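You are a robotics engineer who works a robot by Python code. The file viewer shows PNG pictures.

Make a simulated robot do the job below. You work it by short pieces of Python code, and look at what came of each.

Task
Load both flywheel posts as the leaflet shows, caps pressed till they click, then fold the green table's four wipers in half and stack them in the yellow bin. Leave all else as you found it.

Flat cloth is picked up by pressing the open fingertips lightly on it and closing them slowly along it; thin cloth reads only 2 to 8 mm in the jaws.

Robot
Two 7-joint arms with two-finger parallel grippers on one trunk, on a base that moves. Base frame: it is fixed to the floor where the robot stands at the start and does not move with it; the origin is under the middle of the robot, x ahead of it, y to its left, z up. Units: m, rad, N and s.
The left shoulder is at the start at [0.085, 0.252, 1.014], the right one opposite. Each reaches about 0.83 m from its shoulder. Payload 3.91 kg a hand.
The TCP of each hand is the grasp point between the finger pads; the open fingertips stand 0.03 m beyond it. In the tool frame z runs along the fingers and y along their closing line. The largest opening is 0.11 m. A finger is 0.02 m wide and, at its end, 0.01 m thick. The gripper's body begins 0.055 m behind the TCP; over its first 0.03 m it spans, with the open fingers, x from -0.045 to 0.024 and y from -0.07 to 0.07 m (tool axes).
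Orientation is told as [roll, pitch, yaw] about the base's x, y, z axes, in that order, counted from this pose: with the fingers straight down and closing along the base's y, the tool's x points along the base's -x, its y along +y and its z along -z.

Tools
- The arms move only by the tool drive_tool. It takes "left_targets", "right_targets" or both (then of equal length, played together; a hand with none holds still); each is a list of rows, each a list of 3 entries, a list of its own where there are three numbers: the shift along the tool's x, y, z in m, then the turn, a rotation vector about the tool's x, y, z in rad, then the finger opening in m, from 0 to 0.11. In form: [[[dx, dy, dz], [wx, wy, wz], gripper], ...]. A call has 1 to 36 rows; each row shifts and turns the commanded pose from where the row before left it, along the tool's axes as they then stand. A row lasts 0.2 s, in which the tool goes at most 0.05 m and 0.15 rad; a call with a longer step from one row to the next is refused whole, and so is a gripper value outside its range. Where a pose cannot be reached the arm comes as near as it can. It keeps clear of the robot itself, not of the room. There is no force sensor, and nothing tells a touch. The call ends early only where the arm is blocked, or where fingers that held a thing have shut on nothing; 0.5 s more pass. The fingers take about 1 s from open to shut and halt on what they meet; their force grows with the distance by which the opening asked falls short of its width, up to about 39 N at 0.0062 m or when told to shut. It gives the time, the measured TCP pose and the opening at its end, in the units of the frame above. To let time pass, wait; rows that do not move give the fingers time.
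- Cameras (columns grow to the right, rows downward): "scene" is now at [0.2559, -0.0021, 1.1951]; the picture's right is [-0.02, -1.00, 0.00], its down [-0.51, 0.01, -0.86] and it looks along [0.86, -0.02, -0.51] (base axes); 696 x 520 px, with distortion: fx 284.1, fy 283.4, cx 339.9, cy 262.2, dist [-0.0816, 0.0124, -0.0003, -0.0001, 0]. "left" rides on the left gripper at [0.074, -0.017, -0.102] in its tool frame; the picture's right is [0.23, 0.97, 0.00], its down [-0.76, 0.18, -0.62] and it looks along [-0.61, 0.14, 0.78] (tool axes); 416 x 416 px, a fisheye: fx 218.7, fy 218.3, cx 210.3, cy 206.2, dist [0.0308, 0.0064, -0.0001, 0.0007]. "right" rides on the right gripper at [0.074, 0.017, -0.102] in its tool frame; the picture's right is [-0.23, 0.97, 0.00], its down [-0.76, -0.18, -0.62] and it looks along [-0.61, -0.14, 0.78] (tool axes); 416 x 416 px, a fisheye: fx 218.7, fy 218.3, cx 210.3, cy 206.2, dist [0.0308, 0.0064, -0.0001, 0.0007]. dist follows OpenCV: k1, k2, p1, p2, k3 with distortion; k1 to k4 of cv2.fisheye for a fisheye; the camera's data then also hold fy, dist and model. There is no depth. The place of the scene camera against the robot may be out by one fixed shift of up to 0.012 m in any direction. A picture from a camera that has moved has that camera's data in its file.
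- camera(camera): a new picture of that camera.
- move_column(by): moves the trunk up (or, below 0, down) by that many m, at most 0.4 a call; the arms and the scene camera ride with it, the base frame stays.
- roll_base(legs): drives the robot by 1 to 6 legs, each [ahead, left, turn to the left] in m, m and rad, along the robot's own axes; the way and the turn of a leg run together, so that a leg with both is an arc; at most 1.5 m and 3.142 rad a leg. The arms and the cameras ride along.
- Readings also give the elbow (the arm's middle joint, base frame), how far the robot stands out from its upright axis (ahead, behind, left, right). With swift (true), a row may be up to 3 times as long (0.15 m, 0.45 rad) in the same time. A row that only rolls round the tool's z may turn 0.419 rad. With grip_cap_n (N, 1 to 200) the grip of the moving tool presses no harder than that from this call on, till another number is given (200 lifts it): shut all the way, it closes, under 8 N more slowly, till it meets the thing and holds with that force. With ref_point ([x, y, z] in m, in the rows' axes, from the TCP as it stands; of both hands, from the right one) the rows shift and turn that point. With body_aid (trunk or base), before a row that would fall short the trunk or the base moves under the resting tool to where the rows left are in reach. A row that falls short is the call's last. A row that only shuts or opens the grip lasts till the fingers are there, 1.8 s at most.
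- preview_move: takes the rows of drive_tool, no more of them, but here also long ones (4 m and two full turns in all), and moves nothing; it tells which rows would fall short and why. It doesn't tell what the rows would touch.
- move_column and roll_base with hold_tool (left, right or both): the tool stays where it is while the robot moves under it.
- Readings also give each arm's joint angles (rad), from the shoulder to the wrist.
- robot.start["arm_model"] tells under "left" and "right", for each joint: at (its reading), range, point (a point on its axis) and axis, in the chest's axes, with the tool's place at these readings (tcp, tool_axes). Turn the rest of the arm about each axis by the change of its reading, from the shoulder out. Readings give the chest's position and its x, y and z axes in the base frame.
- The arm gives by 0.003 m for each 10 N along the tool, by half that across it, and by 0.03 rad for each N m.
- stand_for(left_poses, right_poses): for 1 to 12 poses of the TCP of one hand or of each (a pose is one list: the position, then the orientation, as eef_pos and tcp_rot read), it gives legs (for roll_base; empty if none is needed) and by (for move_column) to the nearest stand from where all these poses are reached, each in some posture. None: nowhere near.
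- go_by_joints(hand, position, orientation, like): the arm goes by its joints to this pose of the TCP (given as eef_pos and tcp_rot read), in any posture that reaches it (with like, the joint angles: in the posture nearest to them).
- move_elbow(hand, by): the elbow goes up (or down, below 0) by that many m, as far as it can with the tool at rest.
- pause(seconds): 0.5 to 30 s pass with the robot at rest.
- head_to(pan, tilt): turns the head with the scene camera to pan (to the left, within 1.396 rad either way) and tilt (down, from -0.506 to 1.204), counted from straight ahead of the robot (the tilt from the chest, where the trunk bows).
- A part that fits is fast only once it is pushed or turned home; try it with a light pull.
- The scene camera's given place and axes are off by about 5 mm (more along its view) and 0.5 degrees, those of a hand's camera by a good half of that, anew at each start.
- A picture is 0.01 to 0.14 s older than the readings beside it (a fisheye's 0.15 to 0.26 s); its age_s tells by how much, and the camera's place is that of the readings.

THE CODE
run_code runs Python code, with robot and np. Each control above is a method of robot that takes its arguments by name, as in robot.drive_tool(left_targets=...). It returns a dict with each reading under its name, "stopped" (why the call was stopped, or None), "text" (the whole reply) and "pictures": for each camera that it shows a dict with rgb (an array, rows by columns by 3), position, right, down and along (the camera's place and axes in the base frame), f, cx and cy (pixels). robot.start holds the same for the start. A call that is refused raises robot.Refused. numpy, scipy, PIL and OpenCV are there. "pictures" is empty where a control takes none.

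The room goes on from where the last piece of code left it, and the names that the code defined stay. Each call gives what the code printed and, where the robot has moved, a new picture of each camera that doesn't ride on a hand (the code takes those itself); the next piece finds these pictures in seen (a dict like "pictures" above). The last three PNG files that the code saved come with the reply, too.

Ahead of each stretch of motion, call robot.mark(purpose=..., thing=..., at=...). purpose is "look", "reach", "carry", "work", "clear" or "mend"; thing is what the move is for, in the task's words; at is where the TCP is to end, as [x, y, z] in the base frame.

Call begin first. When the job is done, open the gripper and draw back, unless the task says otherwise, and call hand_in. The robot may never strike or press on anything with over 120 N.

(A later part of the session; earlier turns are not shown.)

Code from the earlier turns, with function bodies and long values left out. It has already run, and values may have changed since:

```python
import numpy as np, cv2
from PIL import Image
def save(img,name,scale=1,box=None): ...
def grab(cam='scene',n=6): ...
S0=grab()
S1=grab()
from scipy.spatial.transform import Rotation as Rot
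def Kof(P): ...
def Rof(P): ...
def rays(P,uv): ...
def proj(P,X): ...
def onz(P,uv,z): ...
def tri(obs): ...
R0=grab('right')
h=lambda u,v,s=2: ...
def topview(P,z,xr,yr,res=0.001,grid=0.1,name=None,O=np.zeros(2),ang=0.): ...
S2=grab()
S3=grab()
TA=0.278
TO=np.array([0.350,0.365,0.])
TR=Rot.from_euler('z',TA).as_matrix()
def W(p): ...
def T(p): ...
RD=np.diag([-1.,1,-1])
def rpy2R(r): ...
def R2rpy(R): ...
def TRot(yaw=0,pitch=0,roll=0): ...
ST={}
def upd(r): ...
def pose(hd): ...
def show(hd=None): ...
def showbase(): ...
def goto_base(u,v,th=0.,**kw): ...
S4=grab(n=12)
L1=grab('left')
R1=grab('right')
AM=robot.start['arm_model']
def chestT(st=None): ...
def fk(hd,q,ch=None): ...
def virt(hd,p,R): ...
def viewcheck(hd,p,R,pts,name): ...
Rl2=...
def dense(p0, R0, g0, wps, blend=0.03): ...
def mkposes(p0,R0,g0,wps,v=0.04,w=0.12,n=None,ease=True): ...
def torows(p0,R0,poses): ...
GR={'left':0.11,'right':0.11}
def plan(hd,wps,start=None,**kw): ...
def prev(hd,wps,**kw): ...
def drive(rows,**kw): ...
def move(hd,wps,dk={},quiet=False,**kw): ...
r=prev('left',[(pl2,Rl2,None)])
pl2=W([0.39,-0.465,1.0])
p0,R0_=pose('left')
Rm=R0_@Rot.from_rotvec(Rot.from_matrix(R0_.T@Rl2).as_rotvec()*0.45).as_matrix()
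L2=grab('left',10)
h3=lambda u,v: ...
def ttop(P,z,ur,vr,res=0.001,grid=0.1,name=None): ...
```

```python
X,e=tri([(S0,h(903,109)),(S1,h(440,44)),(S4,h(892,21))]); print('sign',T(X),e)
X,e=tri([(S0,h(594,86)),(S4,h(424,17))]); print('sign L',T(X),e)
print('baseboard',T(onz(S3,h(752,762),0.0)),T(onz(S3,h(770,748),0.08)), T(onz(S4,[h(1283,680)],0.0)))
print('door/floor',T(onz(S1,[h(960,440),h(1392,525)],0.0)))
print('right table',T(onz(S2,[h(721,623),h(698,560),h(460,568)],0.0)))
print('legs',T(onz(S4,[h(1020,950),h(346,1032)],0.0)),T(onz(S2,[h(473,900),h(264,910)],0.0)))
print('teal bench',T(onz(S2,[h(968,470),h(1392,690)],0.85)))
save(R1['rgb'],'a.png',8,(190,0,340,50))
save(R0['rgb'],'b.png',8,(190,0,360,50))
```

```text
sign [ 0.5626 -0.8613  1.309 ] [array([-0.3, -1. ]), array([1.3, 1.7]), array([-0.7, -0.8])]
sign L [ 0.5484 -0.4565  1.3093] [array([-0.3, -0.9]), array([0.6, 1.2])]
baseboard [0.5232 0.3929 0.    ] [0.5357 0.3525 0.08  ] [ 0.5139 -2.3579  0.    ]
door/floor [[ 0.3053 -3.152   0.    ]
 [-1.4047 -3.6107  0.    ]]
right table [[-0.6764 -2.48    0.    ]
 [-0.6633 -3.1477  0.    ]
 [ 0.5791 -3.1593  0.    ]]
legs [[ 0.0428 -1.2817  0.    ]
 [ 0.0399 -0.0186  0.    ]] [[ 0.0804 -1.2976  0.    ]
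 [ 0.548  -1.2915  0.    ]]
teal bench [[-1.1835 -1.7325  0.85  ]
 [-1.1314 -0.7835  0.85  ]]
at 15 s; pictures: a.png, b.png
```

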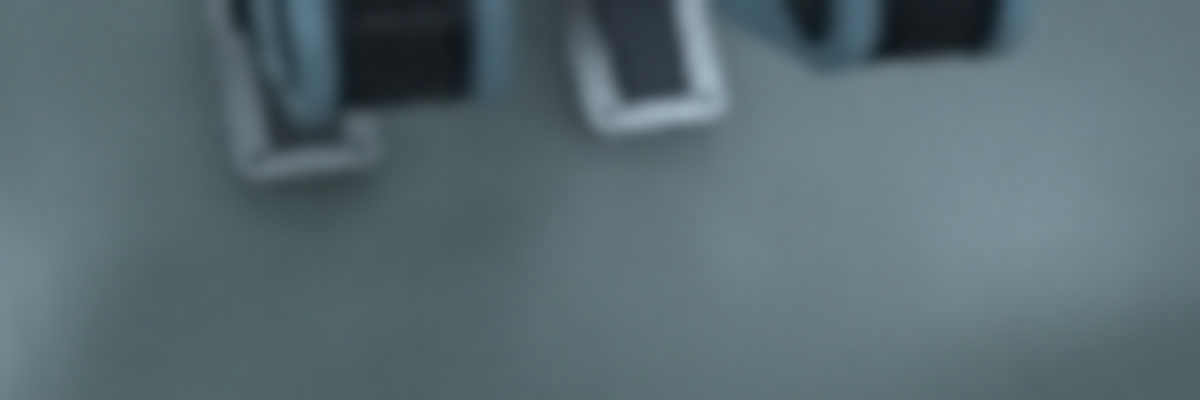

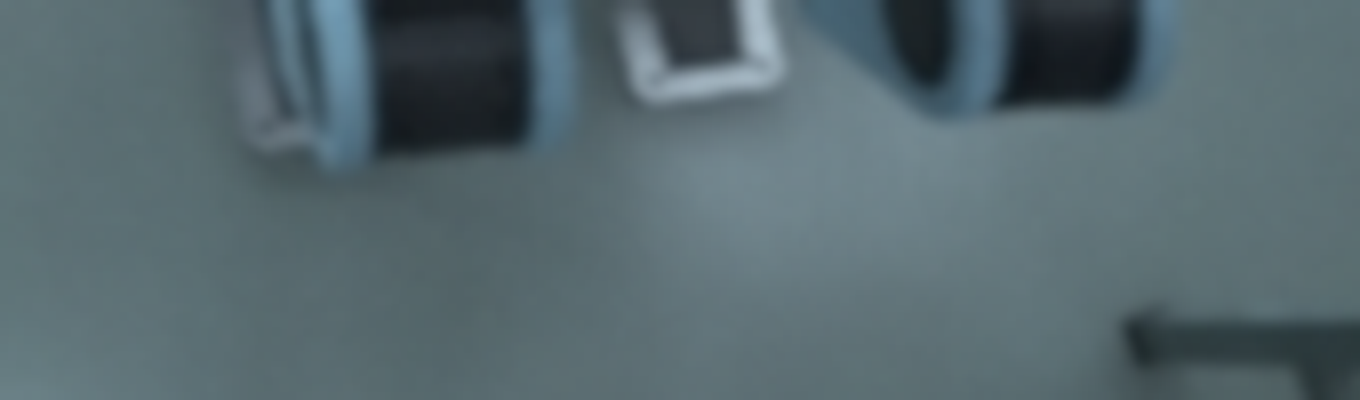

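```python
import scipy, time, warnings; warnings.filterwarnings('ignore'); print(scipy.__version__, ST['head pan, tilt'], S4['along'])
def unit(a): a=np.array(a,float); return a/np.linalg.norm(a)
def rod(a,t):
    t=np.atleast_1d(t); K=np.array([[0,-a[2],a[1]],[a[2],0,-a[0]],[-a[1],a[0],0]])
    return np.eye(3)+np.sin(t)[:,None,None]*K+(1-np.cos(t))[:,None,None]*(K@K)
def dav(R,a1,a2,a3):
    # R = rot(a1,t1) rot(a2,t2) rot(a3,t3); both branches
    v=R@a3; c=v@a1
    A=a1@a3-(a1@a2)*(a2@a3); B=a1@np.cross(a2,a3); C=c-(a1@a2)*(a2@a3)
    ph=np.arctan2(B,A); d=np.arccos(np.clip(C/np.hypot(A,B),-1,1)); out=[]
    for t2 in(ph+d,ph-d):
        R2=rod(a2,t2); w=R2@a3
        wp=w-np.outer(w@a1,a1); vp=v-np.outer(v@a1,a1)
        t1=np.arctan2(np.cross(wp,vp)@a1,(wp*vp).sum(1))
        R3=np.transpose(rod(a1,t1)@R2,(0,2,1))@R
        e=unit(np.cross(a3,a2)); f=R3@e
        t3=np.arctan2(np.cross(e,f)@a3,f@e); out.append(np.c_[t1,t2,t3])
    return out
def ikall(hd,p,R,ch,nphi=48):
    m=AM[hd]; ax=[unit(a) for a in m['axis']]; pt=np.array(m['point']); at=np.array(m['at']); rg=np.array(m['range'])
    cp,cR=ch; pc=cR.T@(p-cp); Rc=cR.T@R; Rt0=np.array(m['tool_axes']).T; U,_,V=np.linalg.svd(Rt0); Rt0=U@V
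    S=pt[1]; Wr0=pt[5]; Rtot=Rc@Rt0.T; Wc=pc+Rtot@(Wr0-np.array(m['tcp'])); D=np.linalg.norm(Wc-S)
    t4=np.linspace(rg[3,0]+0.15,rg[3,1],200)-at[3]; w4=rod(ax[3],t4)@(Wr0-pt[3])+pt[3]; d4=np.linalg.norm(w4-S,axis=1)
    k=np.argmax(d4)
    if D>d4[k] or D<d4[-1]: return None
    t=np.interp(-D,-d4[k:],t4[k:]); R4=rod(ax[3],t)[0]; w=R4@(Wr0-pt[3])+pt[3]-S
    n=unit(Wc-S); c=np.cross(unit(w),n); Ra=rod(unit(c),np.arctan2(np.linalg.norm(c),unit(w)@n))[0]
    Rs=rod(n,np.linspace(0,2*np.pi,nphi,endpoint=False))@Ra
    Rw=np.transpose(Rs@R4,(0,2,1))@Rtot
    El=(S+Rs@(pt[3]-S))@cR.T+cp
    Q=[];E=[]
    for a in dav(Rs,*ax[:3]):
        for b in dav(Rw,*ax[4:]):
            q=np.c_[a,np.full(nphi,t),b]+at; mid=rg.mean(1); q=(q-mid+np.pi)%(2*np.pi)-np.pi+mid
            Q.append(q);E.append(El)
    Q=np.concatenate(Q);E=np.concatenate(E); jm=np.minimum(Q-rg[:,0],rg[:,1]-Q).min(1); ok=jm>0
    if not ok.any(): return None
    return dict(q=Q[ok],el=E[ok],jm=jm[ok],wr=cp+cR@Wc,sh=cp+cR@S)
ZT=0.805; WALL=0.555
def d_leaf(X):
    a=np.array([0.203,0.808]); b=np.array([0.360,1.071]); L=np.linalg.norm(b-a); e=(b-a)/L
    y=X[...,[0,2]]-a; s=np.clip(y@e,0,L); dp=np.linalg.norm(y-s[...,None]*e,axis=-1)
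    dv=np.maximum(0,np.maximum(X[...,1]+0.588,-1.013-X[...,1]))
    return np.hypot(dp,dv)-0.003
FS=np.array([0,0.04,0.085,0.11,0.135,0.17,0.21,0.26,0.311]); FR=np.array([0.045,0.045,0.064,0.066,0.064,0.055,0.047,0.05,0.055])
def armclear(sh,el,wr):
    sh,el,wr=T(sh),T(np.atleast_2d(el)),T(wr)
    F=wr+(el-wr)[:,None,:]*(FS/0.311)[None,:,None]
    Ua=sh+(el-sh)[:,None,:]*np.linspace(0,1,8)[None,:,None]
    X=np.concatenate([F,Ua],1); r=np.r_[FR,0.075,0.065,np.full(6,0.055)]
    return (d_leaf(X)-r).min(1),(WALL-X[...,0]-r).min(1),(X[...,2]-r-0.87).min(1)
def boxpts(x,y,z,n=(3,7,3)): return np.array(np.meshgrid(np.linspace(*x,n[0]),np.linspace(*y,n[1]),np.linspace(*z,n[2]))).reshape(3,-1).T
def handpts(hd,g=0.06):
    sy=-0.017 if hd=='left' else 0.017
    return np.r_[boxpts((-0.045,0.024),(-0.07,0.07),(-0.11,-0.055)),boxpts((-0.01,0.01),(-g/2-0.012,g/2+0.012),(-0.055,0.03),(2,2,5)),boxpts((0.055,0.095),(sy-0.02,sy+0.02),(-0.13,-0.085),(2,2,2)),boxpts((-0.036,0.036),(-0.036,0.036),(-0.16,-0.11),(3,3,2))]
def handclear(hd,p,R,g=0.06):
    X=T(p+handpts(hd,g)@R.T); return d_leaf(X).min(),(WALL-X[:,0]).min()
def chest_at(u,v,th,z):
    x=np.interp(z,[1.025,1.14,1.26],[0.0688,0.0475,0.015]); pit=np.interp(z,[1.025,1.14,1.26],[0.611,0.477,0.30])
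    Rz=Rot.from_euler('z',TA+th).as_matrix(); return W([u,v,0])+Rz@[x,0,z],Rz@Rot.from_euler('y',pit).as_matrix()
p,R=pose('left'); s=ikall('left',p,R,chestT(),360); i=np.argmin(np.abs(s['q']-ST['left_joint angles']).sum(1)); print(s['q'][i],ST['left_joint angles'],T(s['el'][i]))
PARTS=dict(d1=(0.458,-0.84),d2=(0.498,-0.932),d3=(0.46,-1.105),sp_r=(0.509,-1.035),capb=(0.439,-1.02),postL=(0.12,-0.758),postR=(0.12,-0.852),df=(0.152,-0.973))
def best(hd,name,ch,yaws,pitches,z=0.837):
    b=(-1,None)
    for yw in yaws:
        for pt_ in pitches:
            R=TR@Rot.from_euler('z',yw).as_matrix()@Rot.from_euler('y',pt_).as_matrix()@RD
            p=W([*PARTS[name],z-0.03])-R[:,2]*0.03
            hc=min(handclear(hd,p,R))
            if hc<=b[0]: continue
            s=ikall(hd,p,R,ch,36)
            if s is None: continue
            a=armclear(s['sh'],s['el'],s['wr']); c=np.minimum(np.minimum(a[0],a[1]),np.minimum(a[2],hc)); c[s['jm']<0.1]=-1
            i=np.argmax(c)
            if c[i]>b[0]: b=(round(c[i],3),yw,pt_,np.round(T(s['el'][i]),2))
    return b
t0=time.time()
for st in [(-0.10,-0.85,0,1.25),(-0.10,-0.85,0,1.14),(-0.16,-0.95,0.5,1.25),(-0.16,-0.95,0.5,1.14),(-0.19,-1.05,0.8,1.2),(-0.12,-1.0,0.25,1.2),(0.15,-1.47,1.57,1.14),(-0.05,-1.45,1.3,1.1)]:
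    ch=chest_at(*st); print(st)
    for n in PARTS: print('   ',n,best('right',n,ch,[0,0.4,1.57],[0,-0.15,0.15]))
print(time.time()-t0)
```

```text
1.16.1 [-0.098, 0.75] [ 0.7195  0.1309 -0.682 ]
[ 1.925   0.4147 -1.1841  0.9957 -1.4397  1.4121 -2.8732] [1.927, 0.415, -1.19, 0.997, -1.435, 1.408, -2.875] [ 0.0956 -0.2395  1.1032]
(-0.1, -0.85, 0, 1.25)
    d1 (np.float64(-0.038), 1.57, -0.15, array([ 0.26, -1.04,  1.19]))
    d2 (np.float64(-0.022), 1.57, -0.15, array([ 0.27, -1.09,  1.19]))
    d3 (np.float64(0.063), 0, -0.15, array([ 0.21, -1.28,  1.16]))
    sp_r (np.float64(0.014), 0, -0.15, array([ 0.24, -1.2 ,  1.14]))
    capb (np.float64(0.028), 1.57, -0.15, array([ 0.21, -1.24,  1.11]))
    postL (np.float64(0.07), 0, -0.15, array([ 0.24, -0.98,  1.17]))
    postR (np.float64(0.07), 0, -0.15, array([ 0.25, -0.99,  1.24]))
    df (np.float64(0.038), 0, -0.15, array([ 0.26, -1.18,  1.21]))
(-0.1, -0.85, 0, 1.14)
    d1 (np.float64(-0.023), 0, 0.15, array([ 0.29, -1.03,  1.16]))
    d2 (np.float64(-0.005), 0, 0, array([ 0.27, -1.14,  1.01]))
    d3 (np.float64(0.063), 0, -0.15, array([ 0.23, -1.31,  1.15]))
    sp_r (np.float64(0.014), 0, -0.15, array([ 0.27, -1.23,  1.14]))
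    capb (np.float64(0.043), 1.57, -0.15, array([ 0.23, -1.28,  1.05]))
    postL (np.float64(0.07), 0, 0, array([ 0.27, -0.98,  1.17]))
    postR (np.float64(0.07), 0, -0.15, array([ 0.26, -0.99,  1.24]))
    df (-1, None)
(-0.16, -0.95, 0.5, 1.25)
    d1 (np.float64(-0.017), 1.57, -0.15, array([ 0.31, -1.07,  1.22]))
    d2 (np.float64(0.003), 0, 0, array([ 0.32, -1.11,  1.2 ]))
    d3 (np.float64(0.063), 0, -0.15, array([ 0.31, -1.23,  1.28]))
    sp_r (np.float64(0.014), 0, -0.15, array([ 0.29, -1.26,  1.13]))
    capb (np.float64(0.045), 1.57, -0.15, array([ 0.27, -1.29,  1.12]))
    postL (np.float64(0.07), 0, -0.15, array([ 0.22, -0.91,  1.26]))
    postR (np.float64(0.07), 0, -0.15, array([ 0.26, -0.95,  1.26]))
    df (np.float64(0.038), 0, -0.15, array([ 0.32, -1.12,  1.2 ]))
(-0.16, -0.95, 0.5, 1.14)
    d1 (np.float64(0.001), 0, 0.15, array([ 0.34, -1.06,  1.18]))
    d2 (np.float64(0.012), 0, 0, array([ 0.35, -1.19,  1.09]))
    d3 (np.float64(0.063), 0, -0.15, array([ 0.28, -1.35,  1.14]))
    sp_r (np.float64(0.014), 0, -0.15, array([ 0.33, -1.22,  1.22]))
    capb (np.float64(0.046), 1.57, -0.15, array([ 0.31, -1.31,  1.14]))
    postL (np.float64(0.07), 0, -0.15, array([ 0.23, -0.91,  1.25]))
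    postR (np.float64(0.07), 0, -0.15, array([ 0.27, -0.95,  1.25]))
    df (-1, None)
(-0.19, -1.05, 0.8, 1.2)
    d1 (np.float64(-0.002), 0, 0.15, array([ 0.33, -1.06,  1.17]))
    d2 (np.float64(0.012), 0, 0, array([ 0.36, -1.14,  1.21]))
    d3 (np.float64(0.063), 0, -0.15, array([ 0.34, -1.21,  1.3 ]))
    sp_r (np.float64(0.014), 0, -0.15, array([ 0.35, -1.17,  1.27]))
    capb (np.float64(0.046), 1.57, -0.15, array([ 0.34, -1.29,  1.2 ]))
    postL (np.float64(0.07), 0, -0.15, array([ 0.24, -0.94,  1.23]))
    postR (np.float64(0.07), 0, -0.15, array([ 0.27, -0.97,  1.24]))
    df (np.float64(0.038), 0, -0.15, array([ 0.35, -1.09,  1.2 ]))
(-0.12, -1.0, 0.25, 1.2)
    d1 (np.float64(-0.036), 1.57, -0.15, array([ 0.29, -1.08,  1.17]))
    d2 (np.float64(-0.007), 0.4, -0.15, array([ 0.29, -1.2 ,  1.06]))
    d3 (np.float64(0.063), 0, -0.15, array([ 0.3 , -1.35,  1.17]))
    sp_r (np.float64(0.014), 0, -0.15, array([ 0.32, -1.27,  1.15]))
    capb (np.float64(0.046), 1.57, -0.15, array([ 0.32, -1.3 ,  1.17]))
    postL (np.float64(0.056), 0, 0.15, array([ 0.25, -1.04,  1.1 ]))
    postR (np.float64(0.07), 0, -0.15, array([ 0.27, -1.05,  1.18]))
    df (np.float64(0.038), 0, -0.15, array([ 0.28, -1.09,  1.26]))
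(0.15, -1.47, 1.57, 1.14)
    d1 (np.float64(0.019), 1.57, 0, array([ 0.36, -1.12,  0.96]))
    d2 (np.float64(-0.013), 1.57, 0.15, array([ 0.33, -1.09,  1.21]))
    d3 (np.float64(-0.104), 0, -0.15, array([ 0.6 , -1.18,  1.27]))
    sp_r (np.float64(-0.105), 0, -0.15, array([ 0.61, -1.18,  1.27]))
    capb (np.float64(-0.1), 1.57, 0.15, array([ 0.6 , -1.15,  1.23]))
    postL (-1, None)
    postR (np.float64(0.055), 0.4, -0.15, array([ 0.28, -1.09,  1.1 ]))
    df (np.float64(0.038), 0, -0.15, array([ 0.37, -1.08,  1.18]))
(-0.05, -1.45, 1.3, 1.1)
    d1 (np.float64(0.017), 1.57, -0.15, array([ 0.39, -1.17,  1.02]))
    d2 (np.float64(0.025), 0, -0.15, array([ 0.46, -1.24,  1.01]))
    d3 (np.float64(0.038), 0, 0, array([ 0.22, -1.14,  1.22]))
    sp_r (np.float64(0.009), 0, -0.15, array([ 0.49, -1.29,  1.2 ]))
    capb (np.float64(0.031), 1.57, 0, array([ 0.47, -1.27,  1.21]))
    postL (-1, None)
    postR (np.float64(0.07), 0, -0.15, array([ 0.23, -1.11,  1.1 ]))
    df (np.float64(0.038), 0, -0.15, array([ 0.33, -1.15,  1.17]))
0.4388093948364258
at 15 s; pictures: none, as the robot has not moved
```

```python
def bodyclear(u,v,th,z):
    xf=np.interp(z,[0.95,1.025,1.14,1.26],[0.10,0.06,0.03,0.04])
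    c,s=np.cos(th),np.sin(th)
    def tf(B): return np.c_[u+c*B[:,0]-s*B[:,1],v+s*B[:,0]+c*B[:,1]]
    B=tf(boxpts((-0.25,xf),(-0.19,0.19),(0,0),(8,12,1)))
    d=np.hypot(np.maximum(0,-B[:,0]),np.maximum(0,-1.30-B[:,1])).min()
    K=tf(boxpts((-0.15,0.18),(-0.18,0.18),(0,0),(12,12,1)))
    d2=np.hypot(np.maximum(0,0.03-K[:,0]),np.maximum(0,np.abs(K[:,1]+1.275)-0.025)).min()
    return d,d2
ORI={}
for n in PARTS:
    L=[]
    for yw in np.arange(-0.2,1.8,0.2):
        for pt_ in (0.15,0,-0.15,-0.3,-0.45):
            R=TR@Rot.from_euler('z',yw).as_matrix()@Rot.from_euler('y',pt_).as_matrix()@RD
            p=W([*PARTS[n],0.807+0.01*abs(np.sin(pt_))])-R[:,2]*0.03
            hc=min(handclear('right',p,R))
            if hc>0.01: L.append((hc,round(yw,2),pt_,p,R))
    ORI[n]=sorted(L,key=lambda x:-x[0])
def best2(n,ch,maxtilt=0.31,hd='right',cap=0.05):
    b=(-1,)
    for hc,yw,pt_,p,R in ORI[n]:
        if abs(pt_)>maxtilt: continue
        if hc<=b[0] or b[0]>cap: break
        s=ikall(hd,p,R,ch,36)
        if s is None: continue
        a=armclear(s['sh'],s['el'],s['wr']); c=np.minimum(np.minimum(a[0],a[1]),np.minimum(a[2],hc)); c[s['jm']<0.12]=-1
        i=np.argmax(c)
        if c[i]>b[0]: b=(round(float(c[i]),3),float(yw),pt_,np.round(T(s['el'][i]),2))
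    return b
res=[];t0=time.time()
for z in(1.03,1.14,1.24):
  for th in(0.3,0.55,0.8,1.05,1.3,1.57):
    for v in np.arange(-1.6,-0.94,0.065):
        for u in np.arange(0.2,-0.35,-0.02):
            bc=bodyclear(u,v,th,z)
            if min(bc)<0.035: continue
            ch=chest_at(u,v,th,z); b=best2('d1',ch)
            if b[0]>0.0: res.append(((round(u,2),round(v,2),th,z),b,best2('d2',ch),best2('postL',ch)))
            if u<-0.0 or b[0]<0: break
print(time.time()-t0,len(res))
res.sort(key=lambda r:-min(r[1][0],r[2][0]))
for r in res[:25]: print(r)
print()
for r in [r for r in res if r[3][0]>0][:20]: print(r)
```

```text
.3, array([ 0.47, -1.22,  0.97])), (0.038, 1.6, -0.3, array([ 0.21, -1.12,  1.03])))
((np.float64(0.04), np.float64(-1.54), 1.57, 1.14), (0.026, 1.6, -0.15, array([ 0.44, -1.18,  1.07])), (0.031, 0.0, -0.3, array([ 0.47, -1.23,  0.97])), (-1,))
((np.float64(0.06), np.float64(-1.54), 1.3, 1.03), (0.025, 1.6, -0.3, array([ 0.45, -1.21,  1.04])), (0.026, -0.2, -0.3, array([ 0.47, -1.22,  1.05])), (-1,))
((np.float64(0.04), np.float64(-1.54), 1.3, 1.03), (0.025, 1.6, -0.3, array([ 0.43, -1.21,  1.03])), (0.035, 0.0, -0.3, array([ 0.47, -1.23,  0.96])), (-1,))
((np.float64(0.02), np.float64(-1.54), 1.3, 1.03), (0.025, 1.6, -0.3, array([ 0.4 , -1.21,  1.02])), (0.033, 0.0, -0.3, array([ 0.45, -1.23,  0.96])), (-1,))
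((np.float64(0.06), np.float64(-1.6), 1.57, 1.03), (0.025, 1.6, -0.3, array([ 0.45, -1.21,  1.03])), (0.026, -0.2, -0.3, array([ 0.47, -1.22,  0.99])), (-1,))
((np.float64(0.04), np.float64(-1.6), 1.57, 1.03), (0.025, 1.6, -0.3, array([ 0.43, -1.21,  1.02])), (0.037, 0.0, -0.3, array([ 0.46, -1.23,  0.96])), (-1,))
((np.float64(0.02), np.float64(-1.6), 1.57, 1.03), (0.025, 1.6, -0.3, array([ 0.4 , -1.21,  1.02])), (0.032, 0.0, -0.3, array([ 0.45, -1.24,  0.96])), (-1,))
((np.float64(0.2), np.float64(-1.6), 1.57, 1.14), (0.025, 1.6, -0.3, array([ 0.47, -1.21,  1.04])), (0.028, 0.0, -0.3, array([ 0.46, -1.24,  0.98])), (-1,))
((np.float64(0.18), np.float64(-1.6), 1.57, 1.14), (0.025, 1.6, -0.3, array([ 0.47, -1.21,  1.06])), (0.034, 0.0, -0.3, array([ 0.46, -1.24,  0.98])), (-1,))
((np.float64(0.16), np.float64(-1.6), 1.57, 1.14), (0.025, 1.6, -0.3, array([ 0.46, -1.21,  1.07])), (0.033, 0.0, -0.3, array([ 0.47, -1.24,  0.99])), (-1,))
((np.float64(0.02), np.float64(-1.54), 1.57, 1.14), (0.025, 1.6, -0.3, array([ 0.47, -1.21,  1.06])), (0.033, 0.0, -0.3, array([ 0.45, -1.24,  0.97])), (-1,))
((np.float64(0.0), np.float64(-1.54), 1.57, 1.14), (0.025, 1.6, -0.3, array([ 0.45, -1.21,  1.07])), (0.03, 0.0, -0.3, array([ 0.46, -1.24,  1.01])), (-1,))
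((np.float64(-0.02), np.float64(-1.54), 1.57, 1.14), (0.025, 1.6, -0.3, array([ 0.43, -1.21,  1.07])), (0.026, 0.2, -0.3, array([ 0.47, -1.24,  1.08])), (-1,))
((np.float64(0.2), np.float64(-1.54), 1.57, 1.24), (0.025, 1.6, -0.3, array([ 0.46, -1.21,  1.06])), (0.028, 0.0, -0.3, array([ 0.47, -1.24,  1.02])), (-1,))
((np.float64(0.18), np.float64(-1.54), 1.57, 1.24), (0.025, 1.6, -0.3, array([ 0.47, -1.21,  1.06])), (0.028, 0.0, -0.3, array([ 0.47, -1.24,  1.02])), (-1,))
((np.float64(0.16), np.float64(-1.54), 1.57, 1.24), (0.025, 1.6, -0.3, array([ 0.47, -1.21,  1.07])), (0.027, 0.0, -0.3, array([ 0.46, -1.24,  1.02])), (-1,))
((np.float64(0.14), np.float64(-1.54), 1.57, 1.24), (0.025, 1.6, -0.3, array([ 0.47, -1.21,  1.09])), (0.027, 0.0, -0.3, array([ 0.46, -1.24,  1.03])), (-1,))
((np.float64(0.12), np.float64(-1.54), 1.57, 1.24), (0.025, 1.6, -0.3, array([ 0.47, -1.2 ,  1.11])), (0.026, 0.0, -0.3, array([ 0.46, -1.24,  1.04])), (-1,))
((np.float64(0.1), np.float64(-1.54), 1.57, 1.24), (0.025, 1.6, -0.3, array([ 0.45, -1.2 ,  1.11])), (0.026, 0.2, -0.3, array([ 0.46, -1.25,  1.03])), (-1,))
((np.float64(0.1), np.float64(-1.6), 1.57, 1.03), (0.025, 1.6, -0.3, array([ 0.46, -1.21,  0.95])), (0.024, -0.2, -0.3, array([ 0.48, -1.22,  1.1 ])), (-1,))
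((np.float64(0.08), np.float64(-1.6), 1.57, 1.03), (0.025, 1.6, -0.3, array([ 0.47, -1.21,  0.99])), (0.024, -0.2, -0.3, array([ 0.48, -1.22,  1.08])), (-1,))
((np.float64(0.06), np.float64(-1.54), 1.57, 1.14), (0.026, 1.6, -0.15, array([ 0.46, -1.18,  1.08])), (0.024, -0.2, -0.3, array([ 0.48, -1.22,  0.98])), (-1,))
((np.float64(0.0), np.float64(-1.54), 1.57, 1.03), (0.028, 1.0, -0.3, array([ 0.46, -1.2 ,  0.97])), (0.023, -0.2, -0.3, array([ 0.47, -1.21,  1.1 ])), (0.038, 1.6, -0.3, array([ 0.2 , -1.12,  1.03])))
((np.float64(0.02), np.float64(-1.54), 1.57, 1.03), (0.028, 1.0, -0.3, array([ 0.47, -1.19,  0.95])), (0.02, 0.0, -0.3, array([ 0.48, -1.21,  1.14])), (-1,))

((np.float64(-0.02), np.float64(-1.54), 1.57, 1.03), (0.026, 1.0, -0.3, array([ 0.44, -1.2 ,  0.95])), (0.026, -0.2, -0.3, array([ 0.47, -1.22,  0.97])), (0.038, 1.6, -0.3, array([ 0.21, -1.12,  1.03])))
((np.float64(0.0), np.float64(-1.54), 1.57, 1.03), (0.028, 1.0, -0.3, array([ 0.46, -1.2 ,  0.97])), (0.023, -0.2, -0.3, array([ 0.47, -1.21,  1.1 ])), (0.038, 1.6, -0.3, array([ 0.2 , -1.12,  1.03])))
((np.float64(-0.2), np.float64(-1.41), 1.57, 1.03), (0.02, 1.6, -0.3, array([ 0.35, -1.18,  0.95])), (0.025, 0.0, -0.15, array([ 0.37, -1.22,  0.97])), (0.071, 0.0, -0.3, array([ 0.2 , -1.03,  1.07])))
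((np.float64(-0.22), np.float64(-1.08), 0.8, 1.03), (0.019, 1.6, -0.3, array([ 0.35, -1.18,  0.95])), (0.021, 0.0, -0.15, array([ 0.35, -1.21,  0.98])), (0.071, 0.0, -0.3, array([ 0.21, -0.97,  1.18])))
((np.float64(-0.22), np.float64(-1.02), 0.8, 1.03), (0.019, 0.0, 0.15, array([ 0.35, -1.11,  0.98])), (0.019, 0.0, -0.15, array([ 0.34, -1.21,  0.97])), (0.071, 0.0, -0.3, array([ 0.23, -0.94,  1.2 ])))
((np.float64(-0.24), np.float64(-1.15), 1.05, 1.03), (0.019, 1.6, -0.3, array([ 0.35, -1.19,  0.96])), (0.023, 0.0, -0.15, array([ 0.35, -1.21,  0.96])), (0.071, 0.0, -0.3, array([ 0.22, -0.97,  1.16])))
((np.float64(-0.24), np.float64(-1.08), 1.05, 1.03), (0.019, 0.0, 0.15, array([ 0.35, -1.11,  0.99])), (0.021, 0.0, -0.15, array([ 0.34, -1.2 ,  0.95])), (0.071, 0.0, -0.3, array([ 0.24, -0.94,  1.18])))
((np.float64(-0.24), np.float64(-1.21), 1.3, 1.03), (0.019, 1.6, -0.3, array([ 0.36, -1.19,  0.97])), (0.023, 0.0, -0.15, array([ 0.36, -1.21,  0.97])), (0.071, 0.0, -0.3, array([ 0.24, -0.97,  1.14])))
((np.float64(-0.24), np.float64(-1.15), 1.3, 1.03), (0.019, 0.0, 0.15, array([ 0.36, -1.12,  1.  ])), (0.022, 0.0, -0.15, array([ 0.34, -1.21,  0.96])), (0.071, 0.0, -0.3, array([ 0.26, -0.94,  1.16])))
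((np.float64(-0.24), np.float64(-1.28), 1.3, 1.03), (0.018, 1.6, -0.3, array([ 0.34, -1.18,  0.95])), (0.024, 0.0, -0.15, array([ 0.35, -1.21,  0.95])), (0.071, 0.0, -0.3, array([ 0.21, -1.  ,  1.12])))
((np.float64(-0.24), np.float64(-1.08), 1.3, 1.03), (0.019, 0.0, 0.15, array([ 0.35, -1.11,  0.99])), (0.017, 0.0, -0.15, array([ 0.32, -1.2 ,  0.95])), (0.071, 0.0, -0.3, array([ 0.27, -0.91,  1.18])))
((np.float64(-0.24), np.float64(-1.28), 1.57, 1.03), (0.017, 1.6, -0.3, array([ 0.34, -1.18,  0.95])), (0.019, 0.0, -0.15, array([ 0.34, -1.2 ,  0.94])), (0.071, 0.0, -0.3, array([ 0.23, -0.98,  1.15])))
((np.float64(-0.24), np.float64(-1.21), 1.57, 1.03), (0.018, -0.2, 0.15, array([ 0.34, -1.11,  0.98])), (0.017, 0.0, -0.15, array([ 0.33, -1.2 ,  0.96])), (0.071, 0.0, -0.3, array([ 0.25, -0.95,  1.17])))
((np.float64(-0.24), np.float64(-1.21), 1.05, 1.03), (0.016, 1.6, -0.3, array([ 0.33, -1.18,  0.94])), (0.021, 0.0, -0.15, array([ 0.35, -1.21,  0.97])), (0.071, 0.0, -0.3, array([ 0.2 , -1.01,  1.14])))
((np.float64(-0.22), np.float64(-1.34), 1.3, 1.03), (0.016, 1.6, -0.3, array([ 0.34, -1.18,  0.95])), (0.024, 0.0, -0.15, array([ 0.35, -1.21,  0.96])), (0.071, 0.0, -0.3, array([ 0.18, -1.03,  1.09])))
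((np.float64(-0.2), np.float64(-0.95), 0.55, 1.03), (0.015, -0.2, 0.15, array([ 0.33, -1.11,  0.97])), (0.015, 0.0, -0.15, array([ 0.32, -1.2 ,  0.95])), (0.071, 0.0, -0.3, array([ 0.23, -0.95,  1.19])))
((np.float64(-0.22), np.float64(-1.15), 0.8, 1.03), (0.014, 1.6, -0.3, array([ 0.34, -1.18,  0.96])), (0.021, 0.0, -0.15, array([ 0.34, -1.21,  0.96])), (0.071, 0.0, -0.3, array([ 0.18, -1.  ,  1.16])))
((np.float64(-0.22), np.float64(-0.95), 0.8, 1.03), (0.019, 0.0, 0.15, array([ 0.35, -1.11,  0.97])), (0.014, 0.0, -0.15, array([ 0.32, -1.2 ,  0.96])), (0.071, 0.0, -0.3, array([ 0.27, -0.91,  1.18])))
((np.float64(-0.24), np.float64(-1.02), 1.05, 1.03), (0.019, 0.0, 0.15, array([ 0.35, -1.11,  0.98])), (0.013, 0.0, -0.15, array([ 0.32, -1.2 ,  0.97])), (0.055, 0.0, -0.3, array([ 0.28, -0.91,  1.15])))
((np.float64(-0.24), np.float64(-0.95), 1.05, 1.03), (0.014, -0.2, 0.15, array([ 0.33, -1.11,  0.97])), (0.012, 0.0, 0, array([ 0.31, -1.17,  0.99])), (0.038, 1.6, 0.15, array([ 0.3 , -0.92,  1.18])))
at 15 s; pictures: none, as the robot has not moved
```

```python
PARTS.update(sp_l=(0.463,-0.627),spf=(0.072,-0.622),capf=(0.126,-0.605),spr=(0.083,-0.985))
def mkori(n,hd,yaws,pits):
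    L=[]
    for yw in yaws:
        for pt_ in pits:
            R=TR@Rot.from_euler('z',yw).as_matrix()@Rot.from_euler('y',pt_).as_matrix()@RD
            p=W([*PARTS[n],0.807+0.01*abs(np.sin(pt_))])-R[:,2]*0.03
            hc=min(handclear(hd,p,R))
            if hc>0.01: L.append((hc,round(yw,2),pt_,p,R))
    ORI[n]=sorted(L,key=lambda x:-x[0])
for pits in [(0,),(-0.2,),(-0.3,)]:
  mkori('sp_l','left',np.arange(-1.6,0.21,0.2),pits); print(pits)
  for z in(1.03,1.14):
    for st in[(-0.20,-0.6,0),(-0.16,-0.6,0),(-0.16,-0.5,0),(-0.2,-0.5,-0.3),(-0.22,-0.45,-0.5)]:
        print(st,z,np.round(bodyclear(*st,z),2),best2('sp_l',chest_at(*st,z),hd='left',cap=0.1))
```

```text
(0,)
(-0.2, -0.6, 0) 1.03 [0.14 0.47] (-1,)
(-0.16, -0.6, 0) 1.03 [0.1  0.47] (-0.002, -0.8, 0, array([ 0.25, -0.41,  0.97]))
(-0.16, -0.5, 0) 1.03 [0.1  0.57] (-1,)
(-0.2, -0.5, -0.3) 1.03 [0.09 0.54] (0.006, -0.8, 0, array([ 0.27, -0.39,  0.98]))
(-0.22, -0.45, -0.5) 1.03 [0.08 0.58] (0.014, -0.6, 0, array([ 0.29, -0.38,  0.98]))
(-0.2, -0.6, 0) 1.14 [0.17 0.47] (-1,)
(-0.16, -0.6, 0) 1.14 [0.13 0.47] (-0.029, -0.8, 0, array([ 0.22, -0.44,  1.06]))
(-0.16, -0.5, 0) 1.14 [0.13 0.57] (-1,)
(-0.2, -0.5, -0.3) 1.14 [0.12 0.54] (-0.026, -0.8, 0, array([ 0.22, -0.43,  1.06]))
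(-0.22, -0.45, -0.5) 1.14 [0.1  0.58] (-0.013, -0.8, 0, array([ 0.25, -0.41,  1.05]))
(-0.2,)
(-0.2, -0.6, 0) 1.03 [0.14 0.47] (0.011, -1.4, -0.2, array([ 0.21, -0.39,  0.99]))
(-0.16, -0.6, 0) 1.03 [0.1  0.47] (0.021, -1.6, -0.2, array([ 0.26, -0.35,  1.03]))
(-0.16, -0.5, 0) 1.03 [0.1  0.57] (0.018, -1.4, -0.2, array([ 0.24, -0.37,  1.01]))
(-0.2, -0.5, -0.3) 1.03 [0.09 0.54] (0.021, -1.6, -0.2, array([ 0.29, -0.33,  1.02]))
(-0.22, -0.45, -0.5) 1.03 [0.08 0.58] (0.023, -0.8, -0.2, array([ 0.3 , -0.32,  0.97]))
(-0.2, -0.6, 0) 1.14 [0.17 0.47] (-0.014, -1.2, -0.2, array([ 0.18, -0.44,  1.07]))
(-0.16, -0.6, 0) 1.14 [0.13 0.47] (0.012, -1.6, -0.2, array([ 0.23, -0.39,  1.05]))
(-0.16, -0.5, 0) 1.14 [0.13 0.57] (-1,)
(-0.2, -0.5, -0.3) 1.14 [0.12 0.54] (0.021, -1.6, -0.2, array([ 0.24, -0.37,  1.03]))
(-0.22, -0.45, -0.5) 1.14 [0.1  0.58] (0.021, -1.6, -0.2, array([ 0.28, -0.34,  1.07]))
(-0.3,)
(-0.2, -0.6, 0) 1.03 [0.14 0.47] (0.02, -1.6, -0.3, array([ 0.22, -0.38,  1.02]))
(-0.16, -0.6, 0) 1.03 [0.1  0.47] (0.023, -1.0, -0.3, array([ 0.26, -0.32,  1.03]))
(-0.16, -0.5, 0) 1.03 [0.1  0.57] (0.023, -1.0, -0.3, array([ 0.25, -0.32,  1.03]))
(-0.2, -0.5, -0.3) 1.03 [0.09 0.54] (0.028, -0.8, -0.3, array([ 0.28, -0.31,  0.97]))
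(-0.22, -0.45, -0.5) 1.03 [0.08 0.58] (0.028, -0.8, -0.3, array([ 0.31, -0.29,  1.02]))
(-0.2, -0.6, 0) 1.14 [0.17 0.47] (0.009, -1.2, -0.3, array([ 0.19, -0.39,  1.06]))
(-0.16, -0.6, 0) 1.14 [0.13 0.47] (0.02, -1.6, -0.3, array([ 0.23, -0.36,  1.07]))
(-0.16, -0.5, 0) 1.14 [0.13 0.57] (0.018, -1.2, -0.3, array([ 0.21, -0.36,  1.06]))
(-0.2, -0.5, -0.3) 1.14 [0.12 0.54] (0.023, -1.0, -0.3, array([ 0.26, -0.32,  1.08]))
(-0.22, -0.45, -0.5) 1.14 [0.1  0.58] (0.024, -0.8, -0.3, array([ 0.27, -0.31,  1.03]))
at 15 s; pictures: none, as the robot has not moved
```

```python
LOG=[]
def snap(hd,n=8):
    P=grab(hd,n); P['tool']=pose(hd); P['g']=ST[hd+'_opening']; P['hd']=hd; P['q']=np.array(ST[hd+'_joint angles']); P['base']=list(ST['robot x, y, heading']); return P
R1=snap('right',12)
tgt=W([0.150,-0.973,0.925])
r=prev('right',[(tgt,TRot(),0.064),(W([0.150,-0.973,0.837]),None,None)])
robot.mark(purpose='reach',thing='front flywheel disc',at=W([0.152,-0.973,0.837]).tolist())
move('right',[(tgt,TRot(),0.064)])
R2=snap('right',12); save(R2['rgb'],'r.png',3)
```

```text
every row is in reach
right T [ 0.1499 -0.9729  0.9241] rpy [ 0.002 -0.002  0.003] open 0.064 elbow [-0.0751 -1.1225  1.2649] q [-0.201, 2.164, 0.363, 2.033, 1.843, -1.028, 0.691]
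at 17 s; pictures: scene, r.png
```

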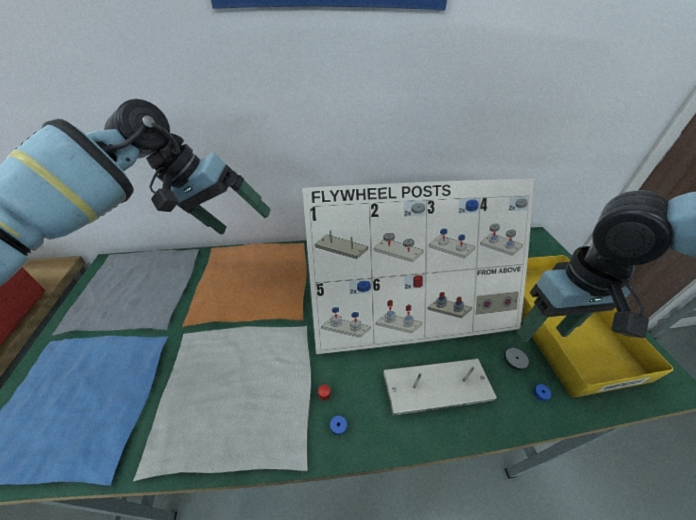

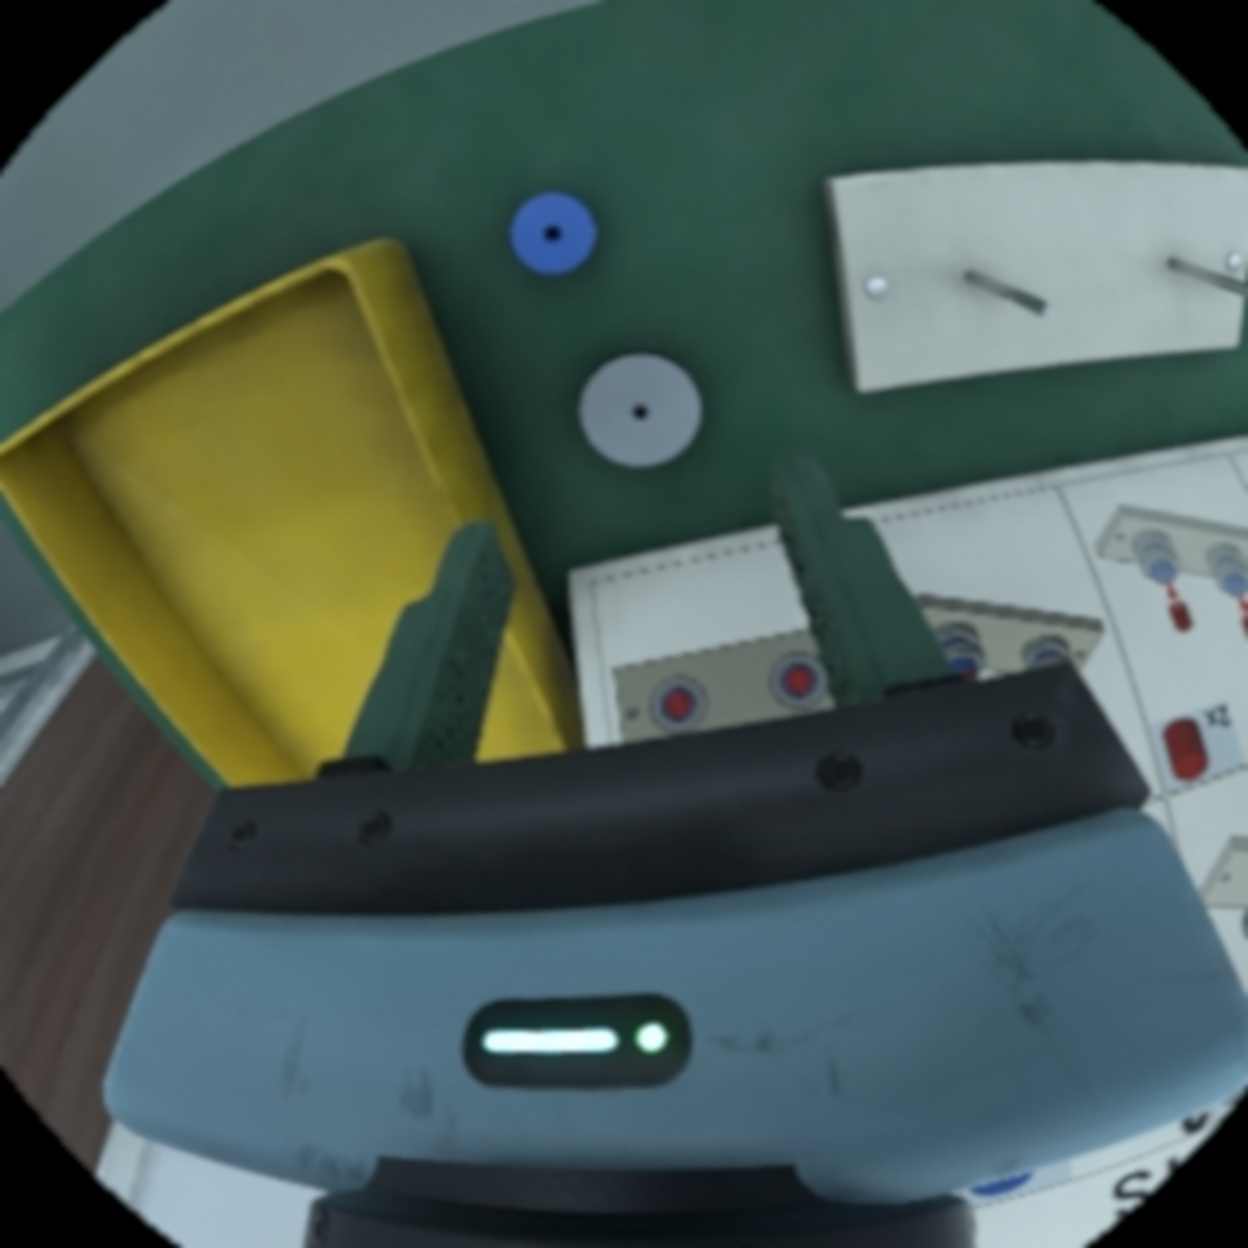

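```python
from scipy.optimize import least_squares
from scipy.ndimage import map_coordinates, gaussian_filter1d
def crop(P,c,r=30,s=12,pts=None,name=None,gain=1.0,cols=None):
    x0,y0=int(c[0])-r,int(c[1])-r
    im=Image.fromarray(np.clip(P['rgb'].astype(float)*gain,0,255).astype(np.uint8)).crop((x0,y0,x0+2*r,y0+2*r)).resize((2*r*s,2*r*s),Image.BICUBIC); im=np.array(im)
    if pts is not None:
        for i,(u,v) in enumerate(np.reshape(pts,(-1,2))):
            cv2.circle(im,(int(round(((u-x0+.5)*s-.5)*16)),int(round(((v-y0+.5)*s-.5)*16))),28,cols[i] if cols else (255,0,0),-1,cv2.LINE_AA,4)
    if name: Image.fromarray(im).save(name)
    return im
def camtool(P):
    p,R=P['tool']; return R.T@(P['position']-p),R.T@Rof(P)
for P in(R1,R2): c,C=camtool(P); print(c,Rot.from_matrix(C).as_rotvec())
p,R=np.array(robot.start['right_eef_pos']),rpy2R(robot.start['right_tcp_rot']); print(R.T@(R0['position']-p),Rot.from_matrix(R.T@Rof(R0)).as_rotvec())
def fingerpts(P):
    p,R=P['tool']; g=P['g']; return np.array([p+R@[x,s*y,0.03] for s in(-1,1) for y in(g/2,g/2+0.01) for x in(-0.01,0.01)])
ims=[]
for P in(R1,R2):
    uv=proj(P,fingerpts(P)); ims.append(np.hstack([crop(P,uv[:4].mean(0)+[0,8],28,10,uv,gain=2),crop(P,uv[4:].mean(0)+[0,8],28,10,uv,gain=2)]))
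Image.fromarray(np.vstack(ims)).save('a.png')
def ring(c,r,n=72,N=None):
    t=np.linspace(0,2*np.pi,n,endpoint=False); B=np.eye(3) if N is None else N
    return c+r*(np.outer(np.cos(t),B[:,0])+np.outer(np.sin(t),B[:,1]))
def feat(P,kind):
    f=P['rgb'].astype(float)
    return {'lum':f.mean(2),'blue':f[...,2],'red':f[...,0],'redc':f[...,0]-f[...,1],'bluec':f[...,2]-f[...,0]}[kind]
def edges(P,c,r,kind='lum',w=3.5,sign=1,n=72,N=None):
    F=feat(P,kind); uv=proj(P,ring(c,r,n,N)); tg=np.roll(uv,-1,0)-np.roll(uv,1,0); nr=np.c_[tg[:,1],-tg[:,0]]; nr/=np.linalg.norm(nr,axis=1)[:,None]
    nr*=np.sign(((uv-uv.mean(0))*nr).sum(1))[:,None]
    s=np.arange(-w,w+.01,0.1); X=uv[:,None]+nr[:,None]*s[None,:,None]
    pr=map_coordinates(F,[X[...,1],X[...,0]],order=3,mode='nearest'); g=-gaussian_filter1d(pr,5,axis=1,order=1,mode='nearest')*10
    g=np.abs(g) if sign==0 else g*sign
    k=g.argmax(1); st=g.max(1); ok=(k>2)&(k<len(s)-3)&(st>4)
    return (uv+nr*s[k][:,None]),st,ok
def cres(P,e,c,r,N=None):
    # radial miss of edge points in the circle's plane, in px
    d=rays(P,e); nz=np.array([0,0,1.]) if N is None else N[:,2]; t=((c-P['position'])@nz)/(d@nz); X=P['position']+d*t[:,None]
    return (np.linalg.norm(X-c,axis=1)-r)/t*P['f']
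def fitcirc(Ps,c,r,kind='lum',fixr=False,fixz=False,sign=1,sel=None,N=None,ws=(6,3.5,2.5)):
    c=np.array(c,float); cs=[c]*len(Ps)
    for w in ws:
        E=[]
        for P in Ps:
            e,st,ok=edges(P,c,r,kind,w,sign,N=N)
            if sel is not None: ok&=sel
            E.append(e[ok])
        def un(x): return np.r_[x[:2],c[2] if fixz else x[2]],(r if fixr else x[3])
        f=lambda x:np.concatenate([cres(P,e,*un(x),N) for P,e in zip(Ps,E)])
        o=least_squares(f,np.r_[c,r],loss='cauchy',f_scale=0.3,x_scale=1e-3); c,r=un(o.x)
    return c,r,np.median(np.abs(o.fun)),E
for n,uv,r0,kind in(('df',h3(640,411),0.022,'lum'),('spr',h3(553,233),0.0135,'blue')):
    for P,uv_ in((R2,uv),(R1,h(345,292) if n=='df' else h(316,240))):
        c,r,m,E=fitcirc([P],onz(P,uv_,0.813),r0,kind,fixz=True); print(n,T(c),r,m,len(E[0]),proj(P,c),np.linalg.norm(c-P['position']))
```

```text
[ 0.0727  0.0163 -0.1025] [-0.4772 -0.6019  1.7211]
[ 0.0729  0.0164 -0.1026] [-0.4772 -0.6024  1.7228]
[ 0.0726  0.0167 -0.1029] [-0.4765 -0.6035  1.7218]
df [ 0.1552 -0.9717  0.813 ] 0.020618310495943433 0.00946565203735723 72 [[212.9945 136.9643]] 0.22803036712442873
df [ 0.1531 -0.9716  0.813 ] 0.021101242166598214 0.09835672788546448 72 [[172.2809 145.2267]] 0.5043638446142372
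spr [ 0.0897 -0.9845  0.813 ] 0.012875966828413183 0.08326096164433791 72 [[183.8225  77.4458]] 0.21576597460478947
spr [ 0.0866 -0.9845  0.813 ] 0.013248963836400604 0.08540248983027796 72 [[157.5002 119.5987]] 0.4901570781015066
at 17 s; pictures: a.png
```

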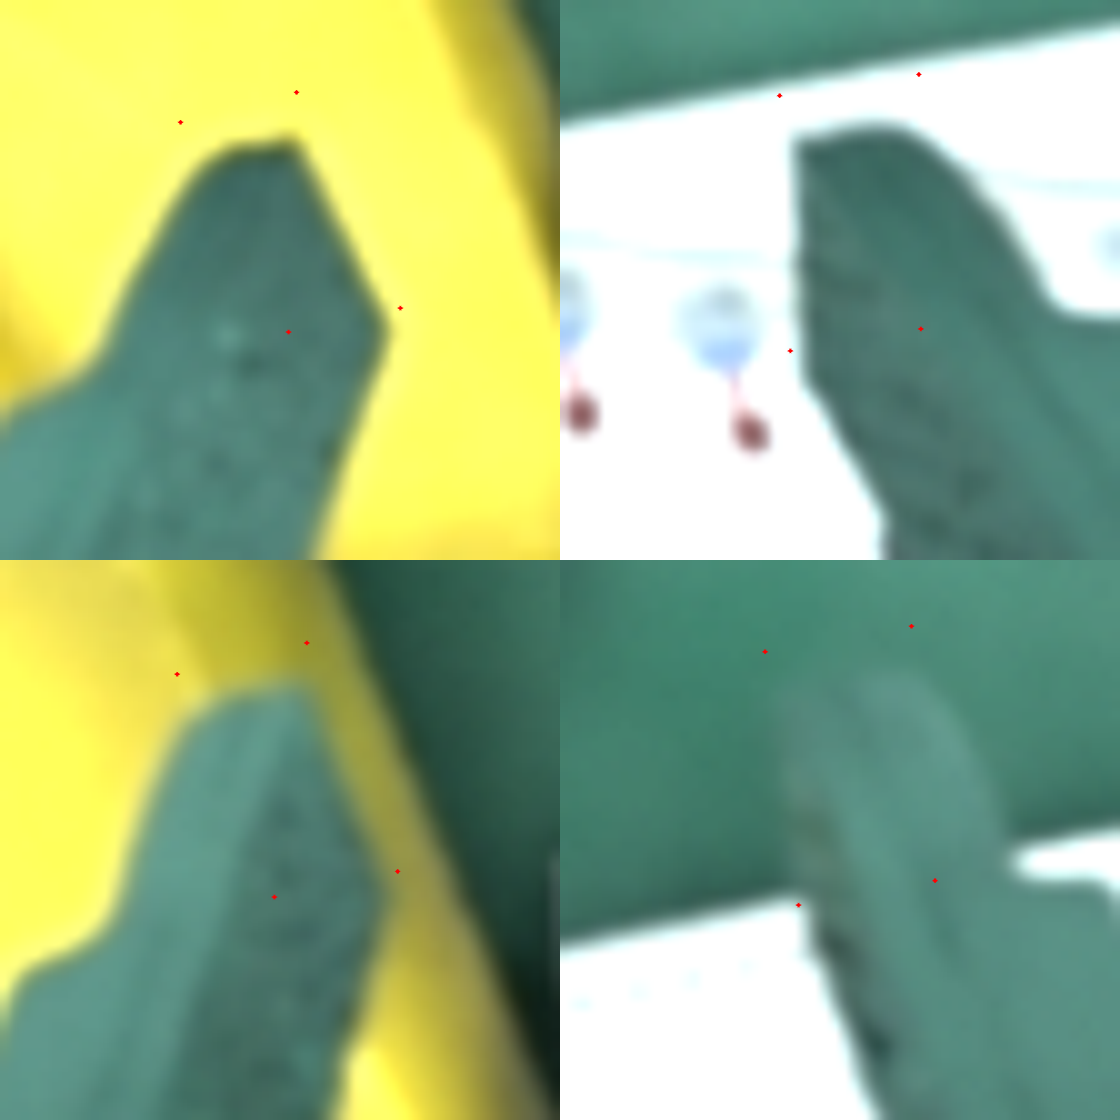

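```python
move('right',[(W([0.153,-0.972,0.872]),TRot(),0.060)])
R3=snap('right',12); save(R3['rgb'],'r.png',3)
for n,c0,r0,kind in(('df',[0.155,-0.972,0.812],0.0206,'lum'),('spr',[0.0897,-0.9845,0.813],0.013,'blue')):
    for P in(R1,R2,R3):
        c,r,m,E=fitcirc([P],W(c0),r0,kind,fixz=True); print(n,T(c),round(r,5),round(m,3),len(E[0]),proj(P,c),np.linalg.norm(c-P['position']))
    c,r,m,E=fitcirc([R2,R3],W(c0),r0,kind); print(' both',T(c),r,m)
```

```text
right T [ 0.1529 -0.9724  0.8717] rpy [-0.002  0.004 -0.004] open 0.0601 elbow [-0.0475 -1.1138  1.248 ] q [-0.36, 2.206, 0.363, 1.998, 1.77, -0.904, 0.738]
df [ 0.1535 -0.9719  0.812 ] 0.02115 0.098 72 [[172.2836 145.2282]] 0.5054650625994066
df [ 0.1556 -0.9718  0.812 ] 0.02072 0.009 72 [[212.9971 136.9679]] 0.22909933756293502
df [ 0.1537 -0.9698  0.812 ] 0.02035 0.096 72 [[214.3331 153.8096]] 0.17888355949253046
 both [ 0.1665 -0.9737  0.7825] 0.02357205621218894 0.20533545132066194
spr [ 0.0866 -0.9845  0.813 ] 0.01325 0.093 72 [[157.497 119.599]] 0.4901588286199267
spr [ 0.0898 -0.9845  0.813 ] 0.01288 0.092 72 [[183.8188  77.4516]] 0.21576684026722967
spr [ 0.0888 -0.9826  0.813 ] 0.01264 0.094 72 [[175.8354  78.8704]] 0.16410918857669787
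 both [ 0.092  -0.9898  0.7719] 0.01541321640810295 0.30295859602394526
at 18 s; pictures: scene, r.png
```

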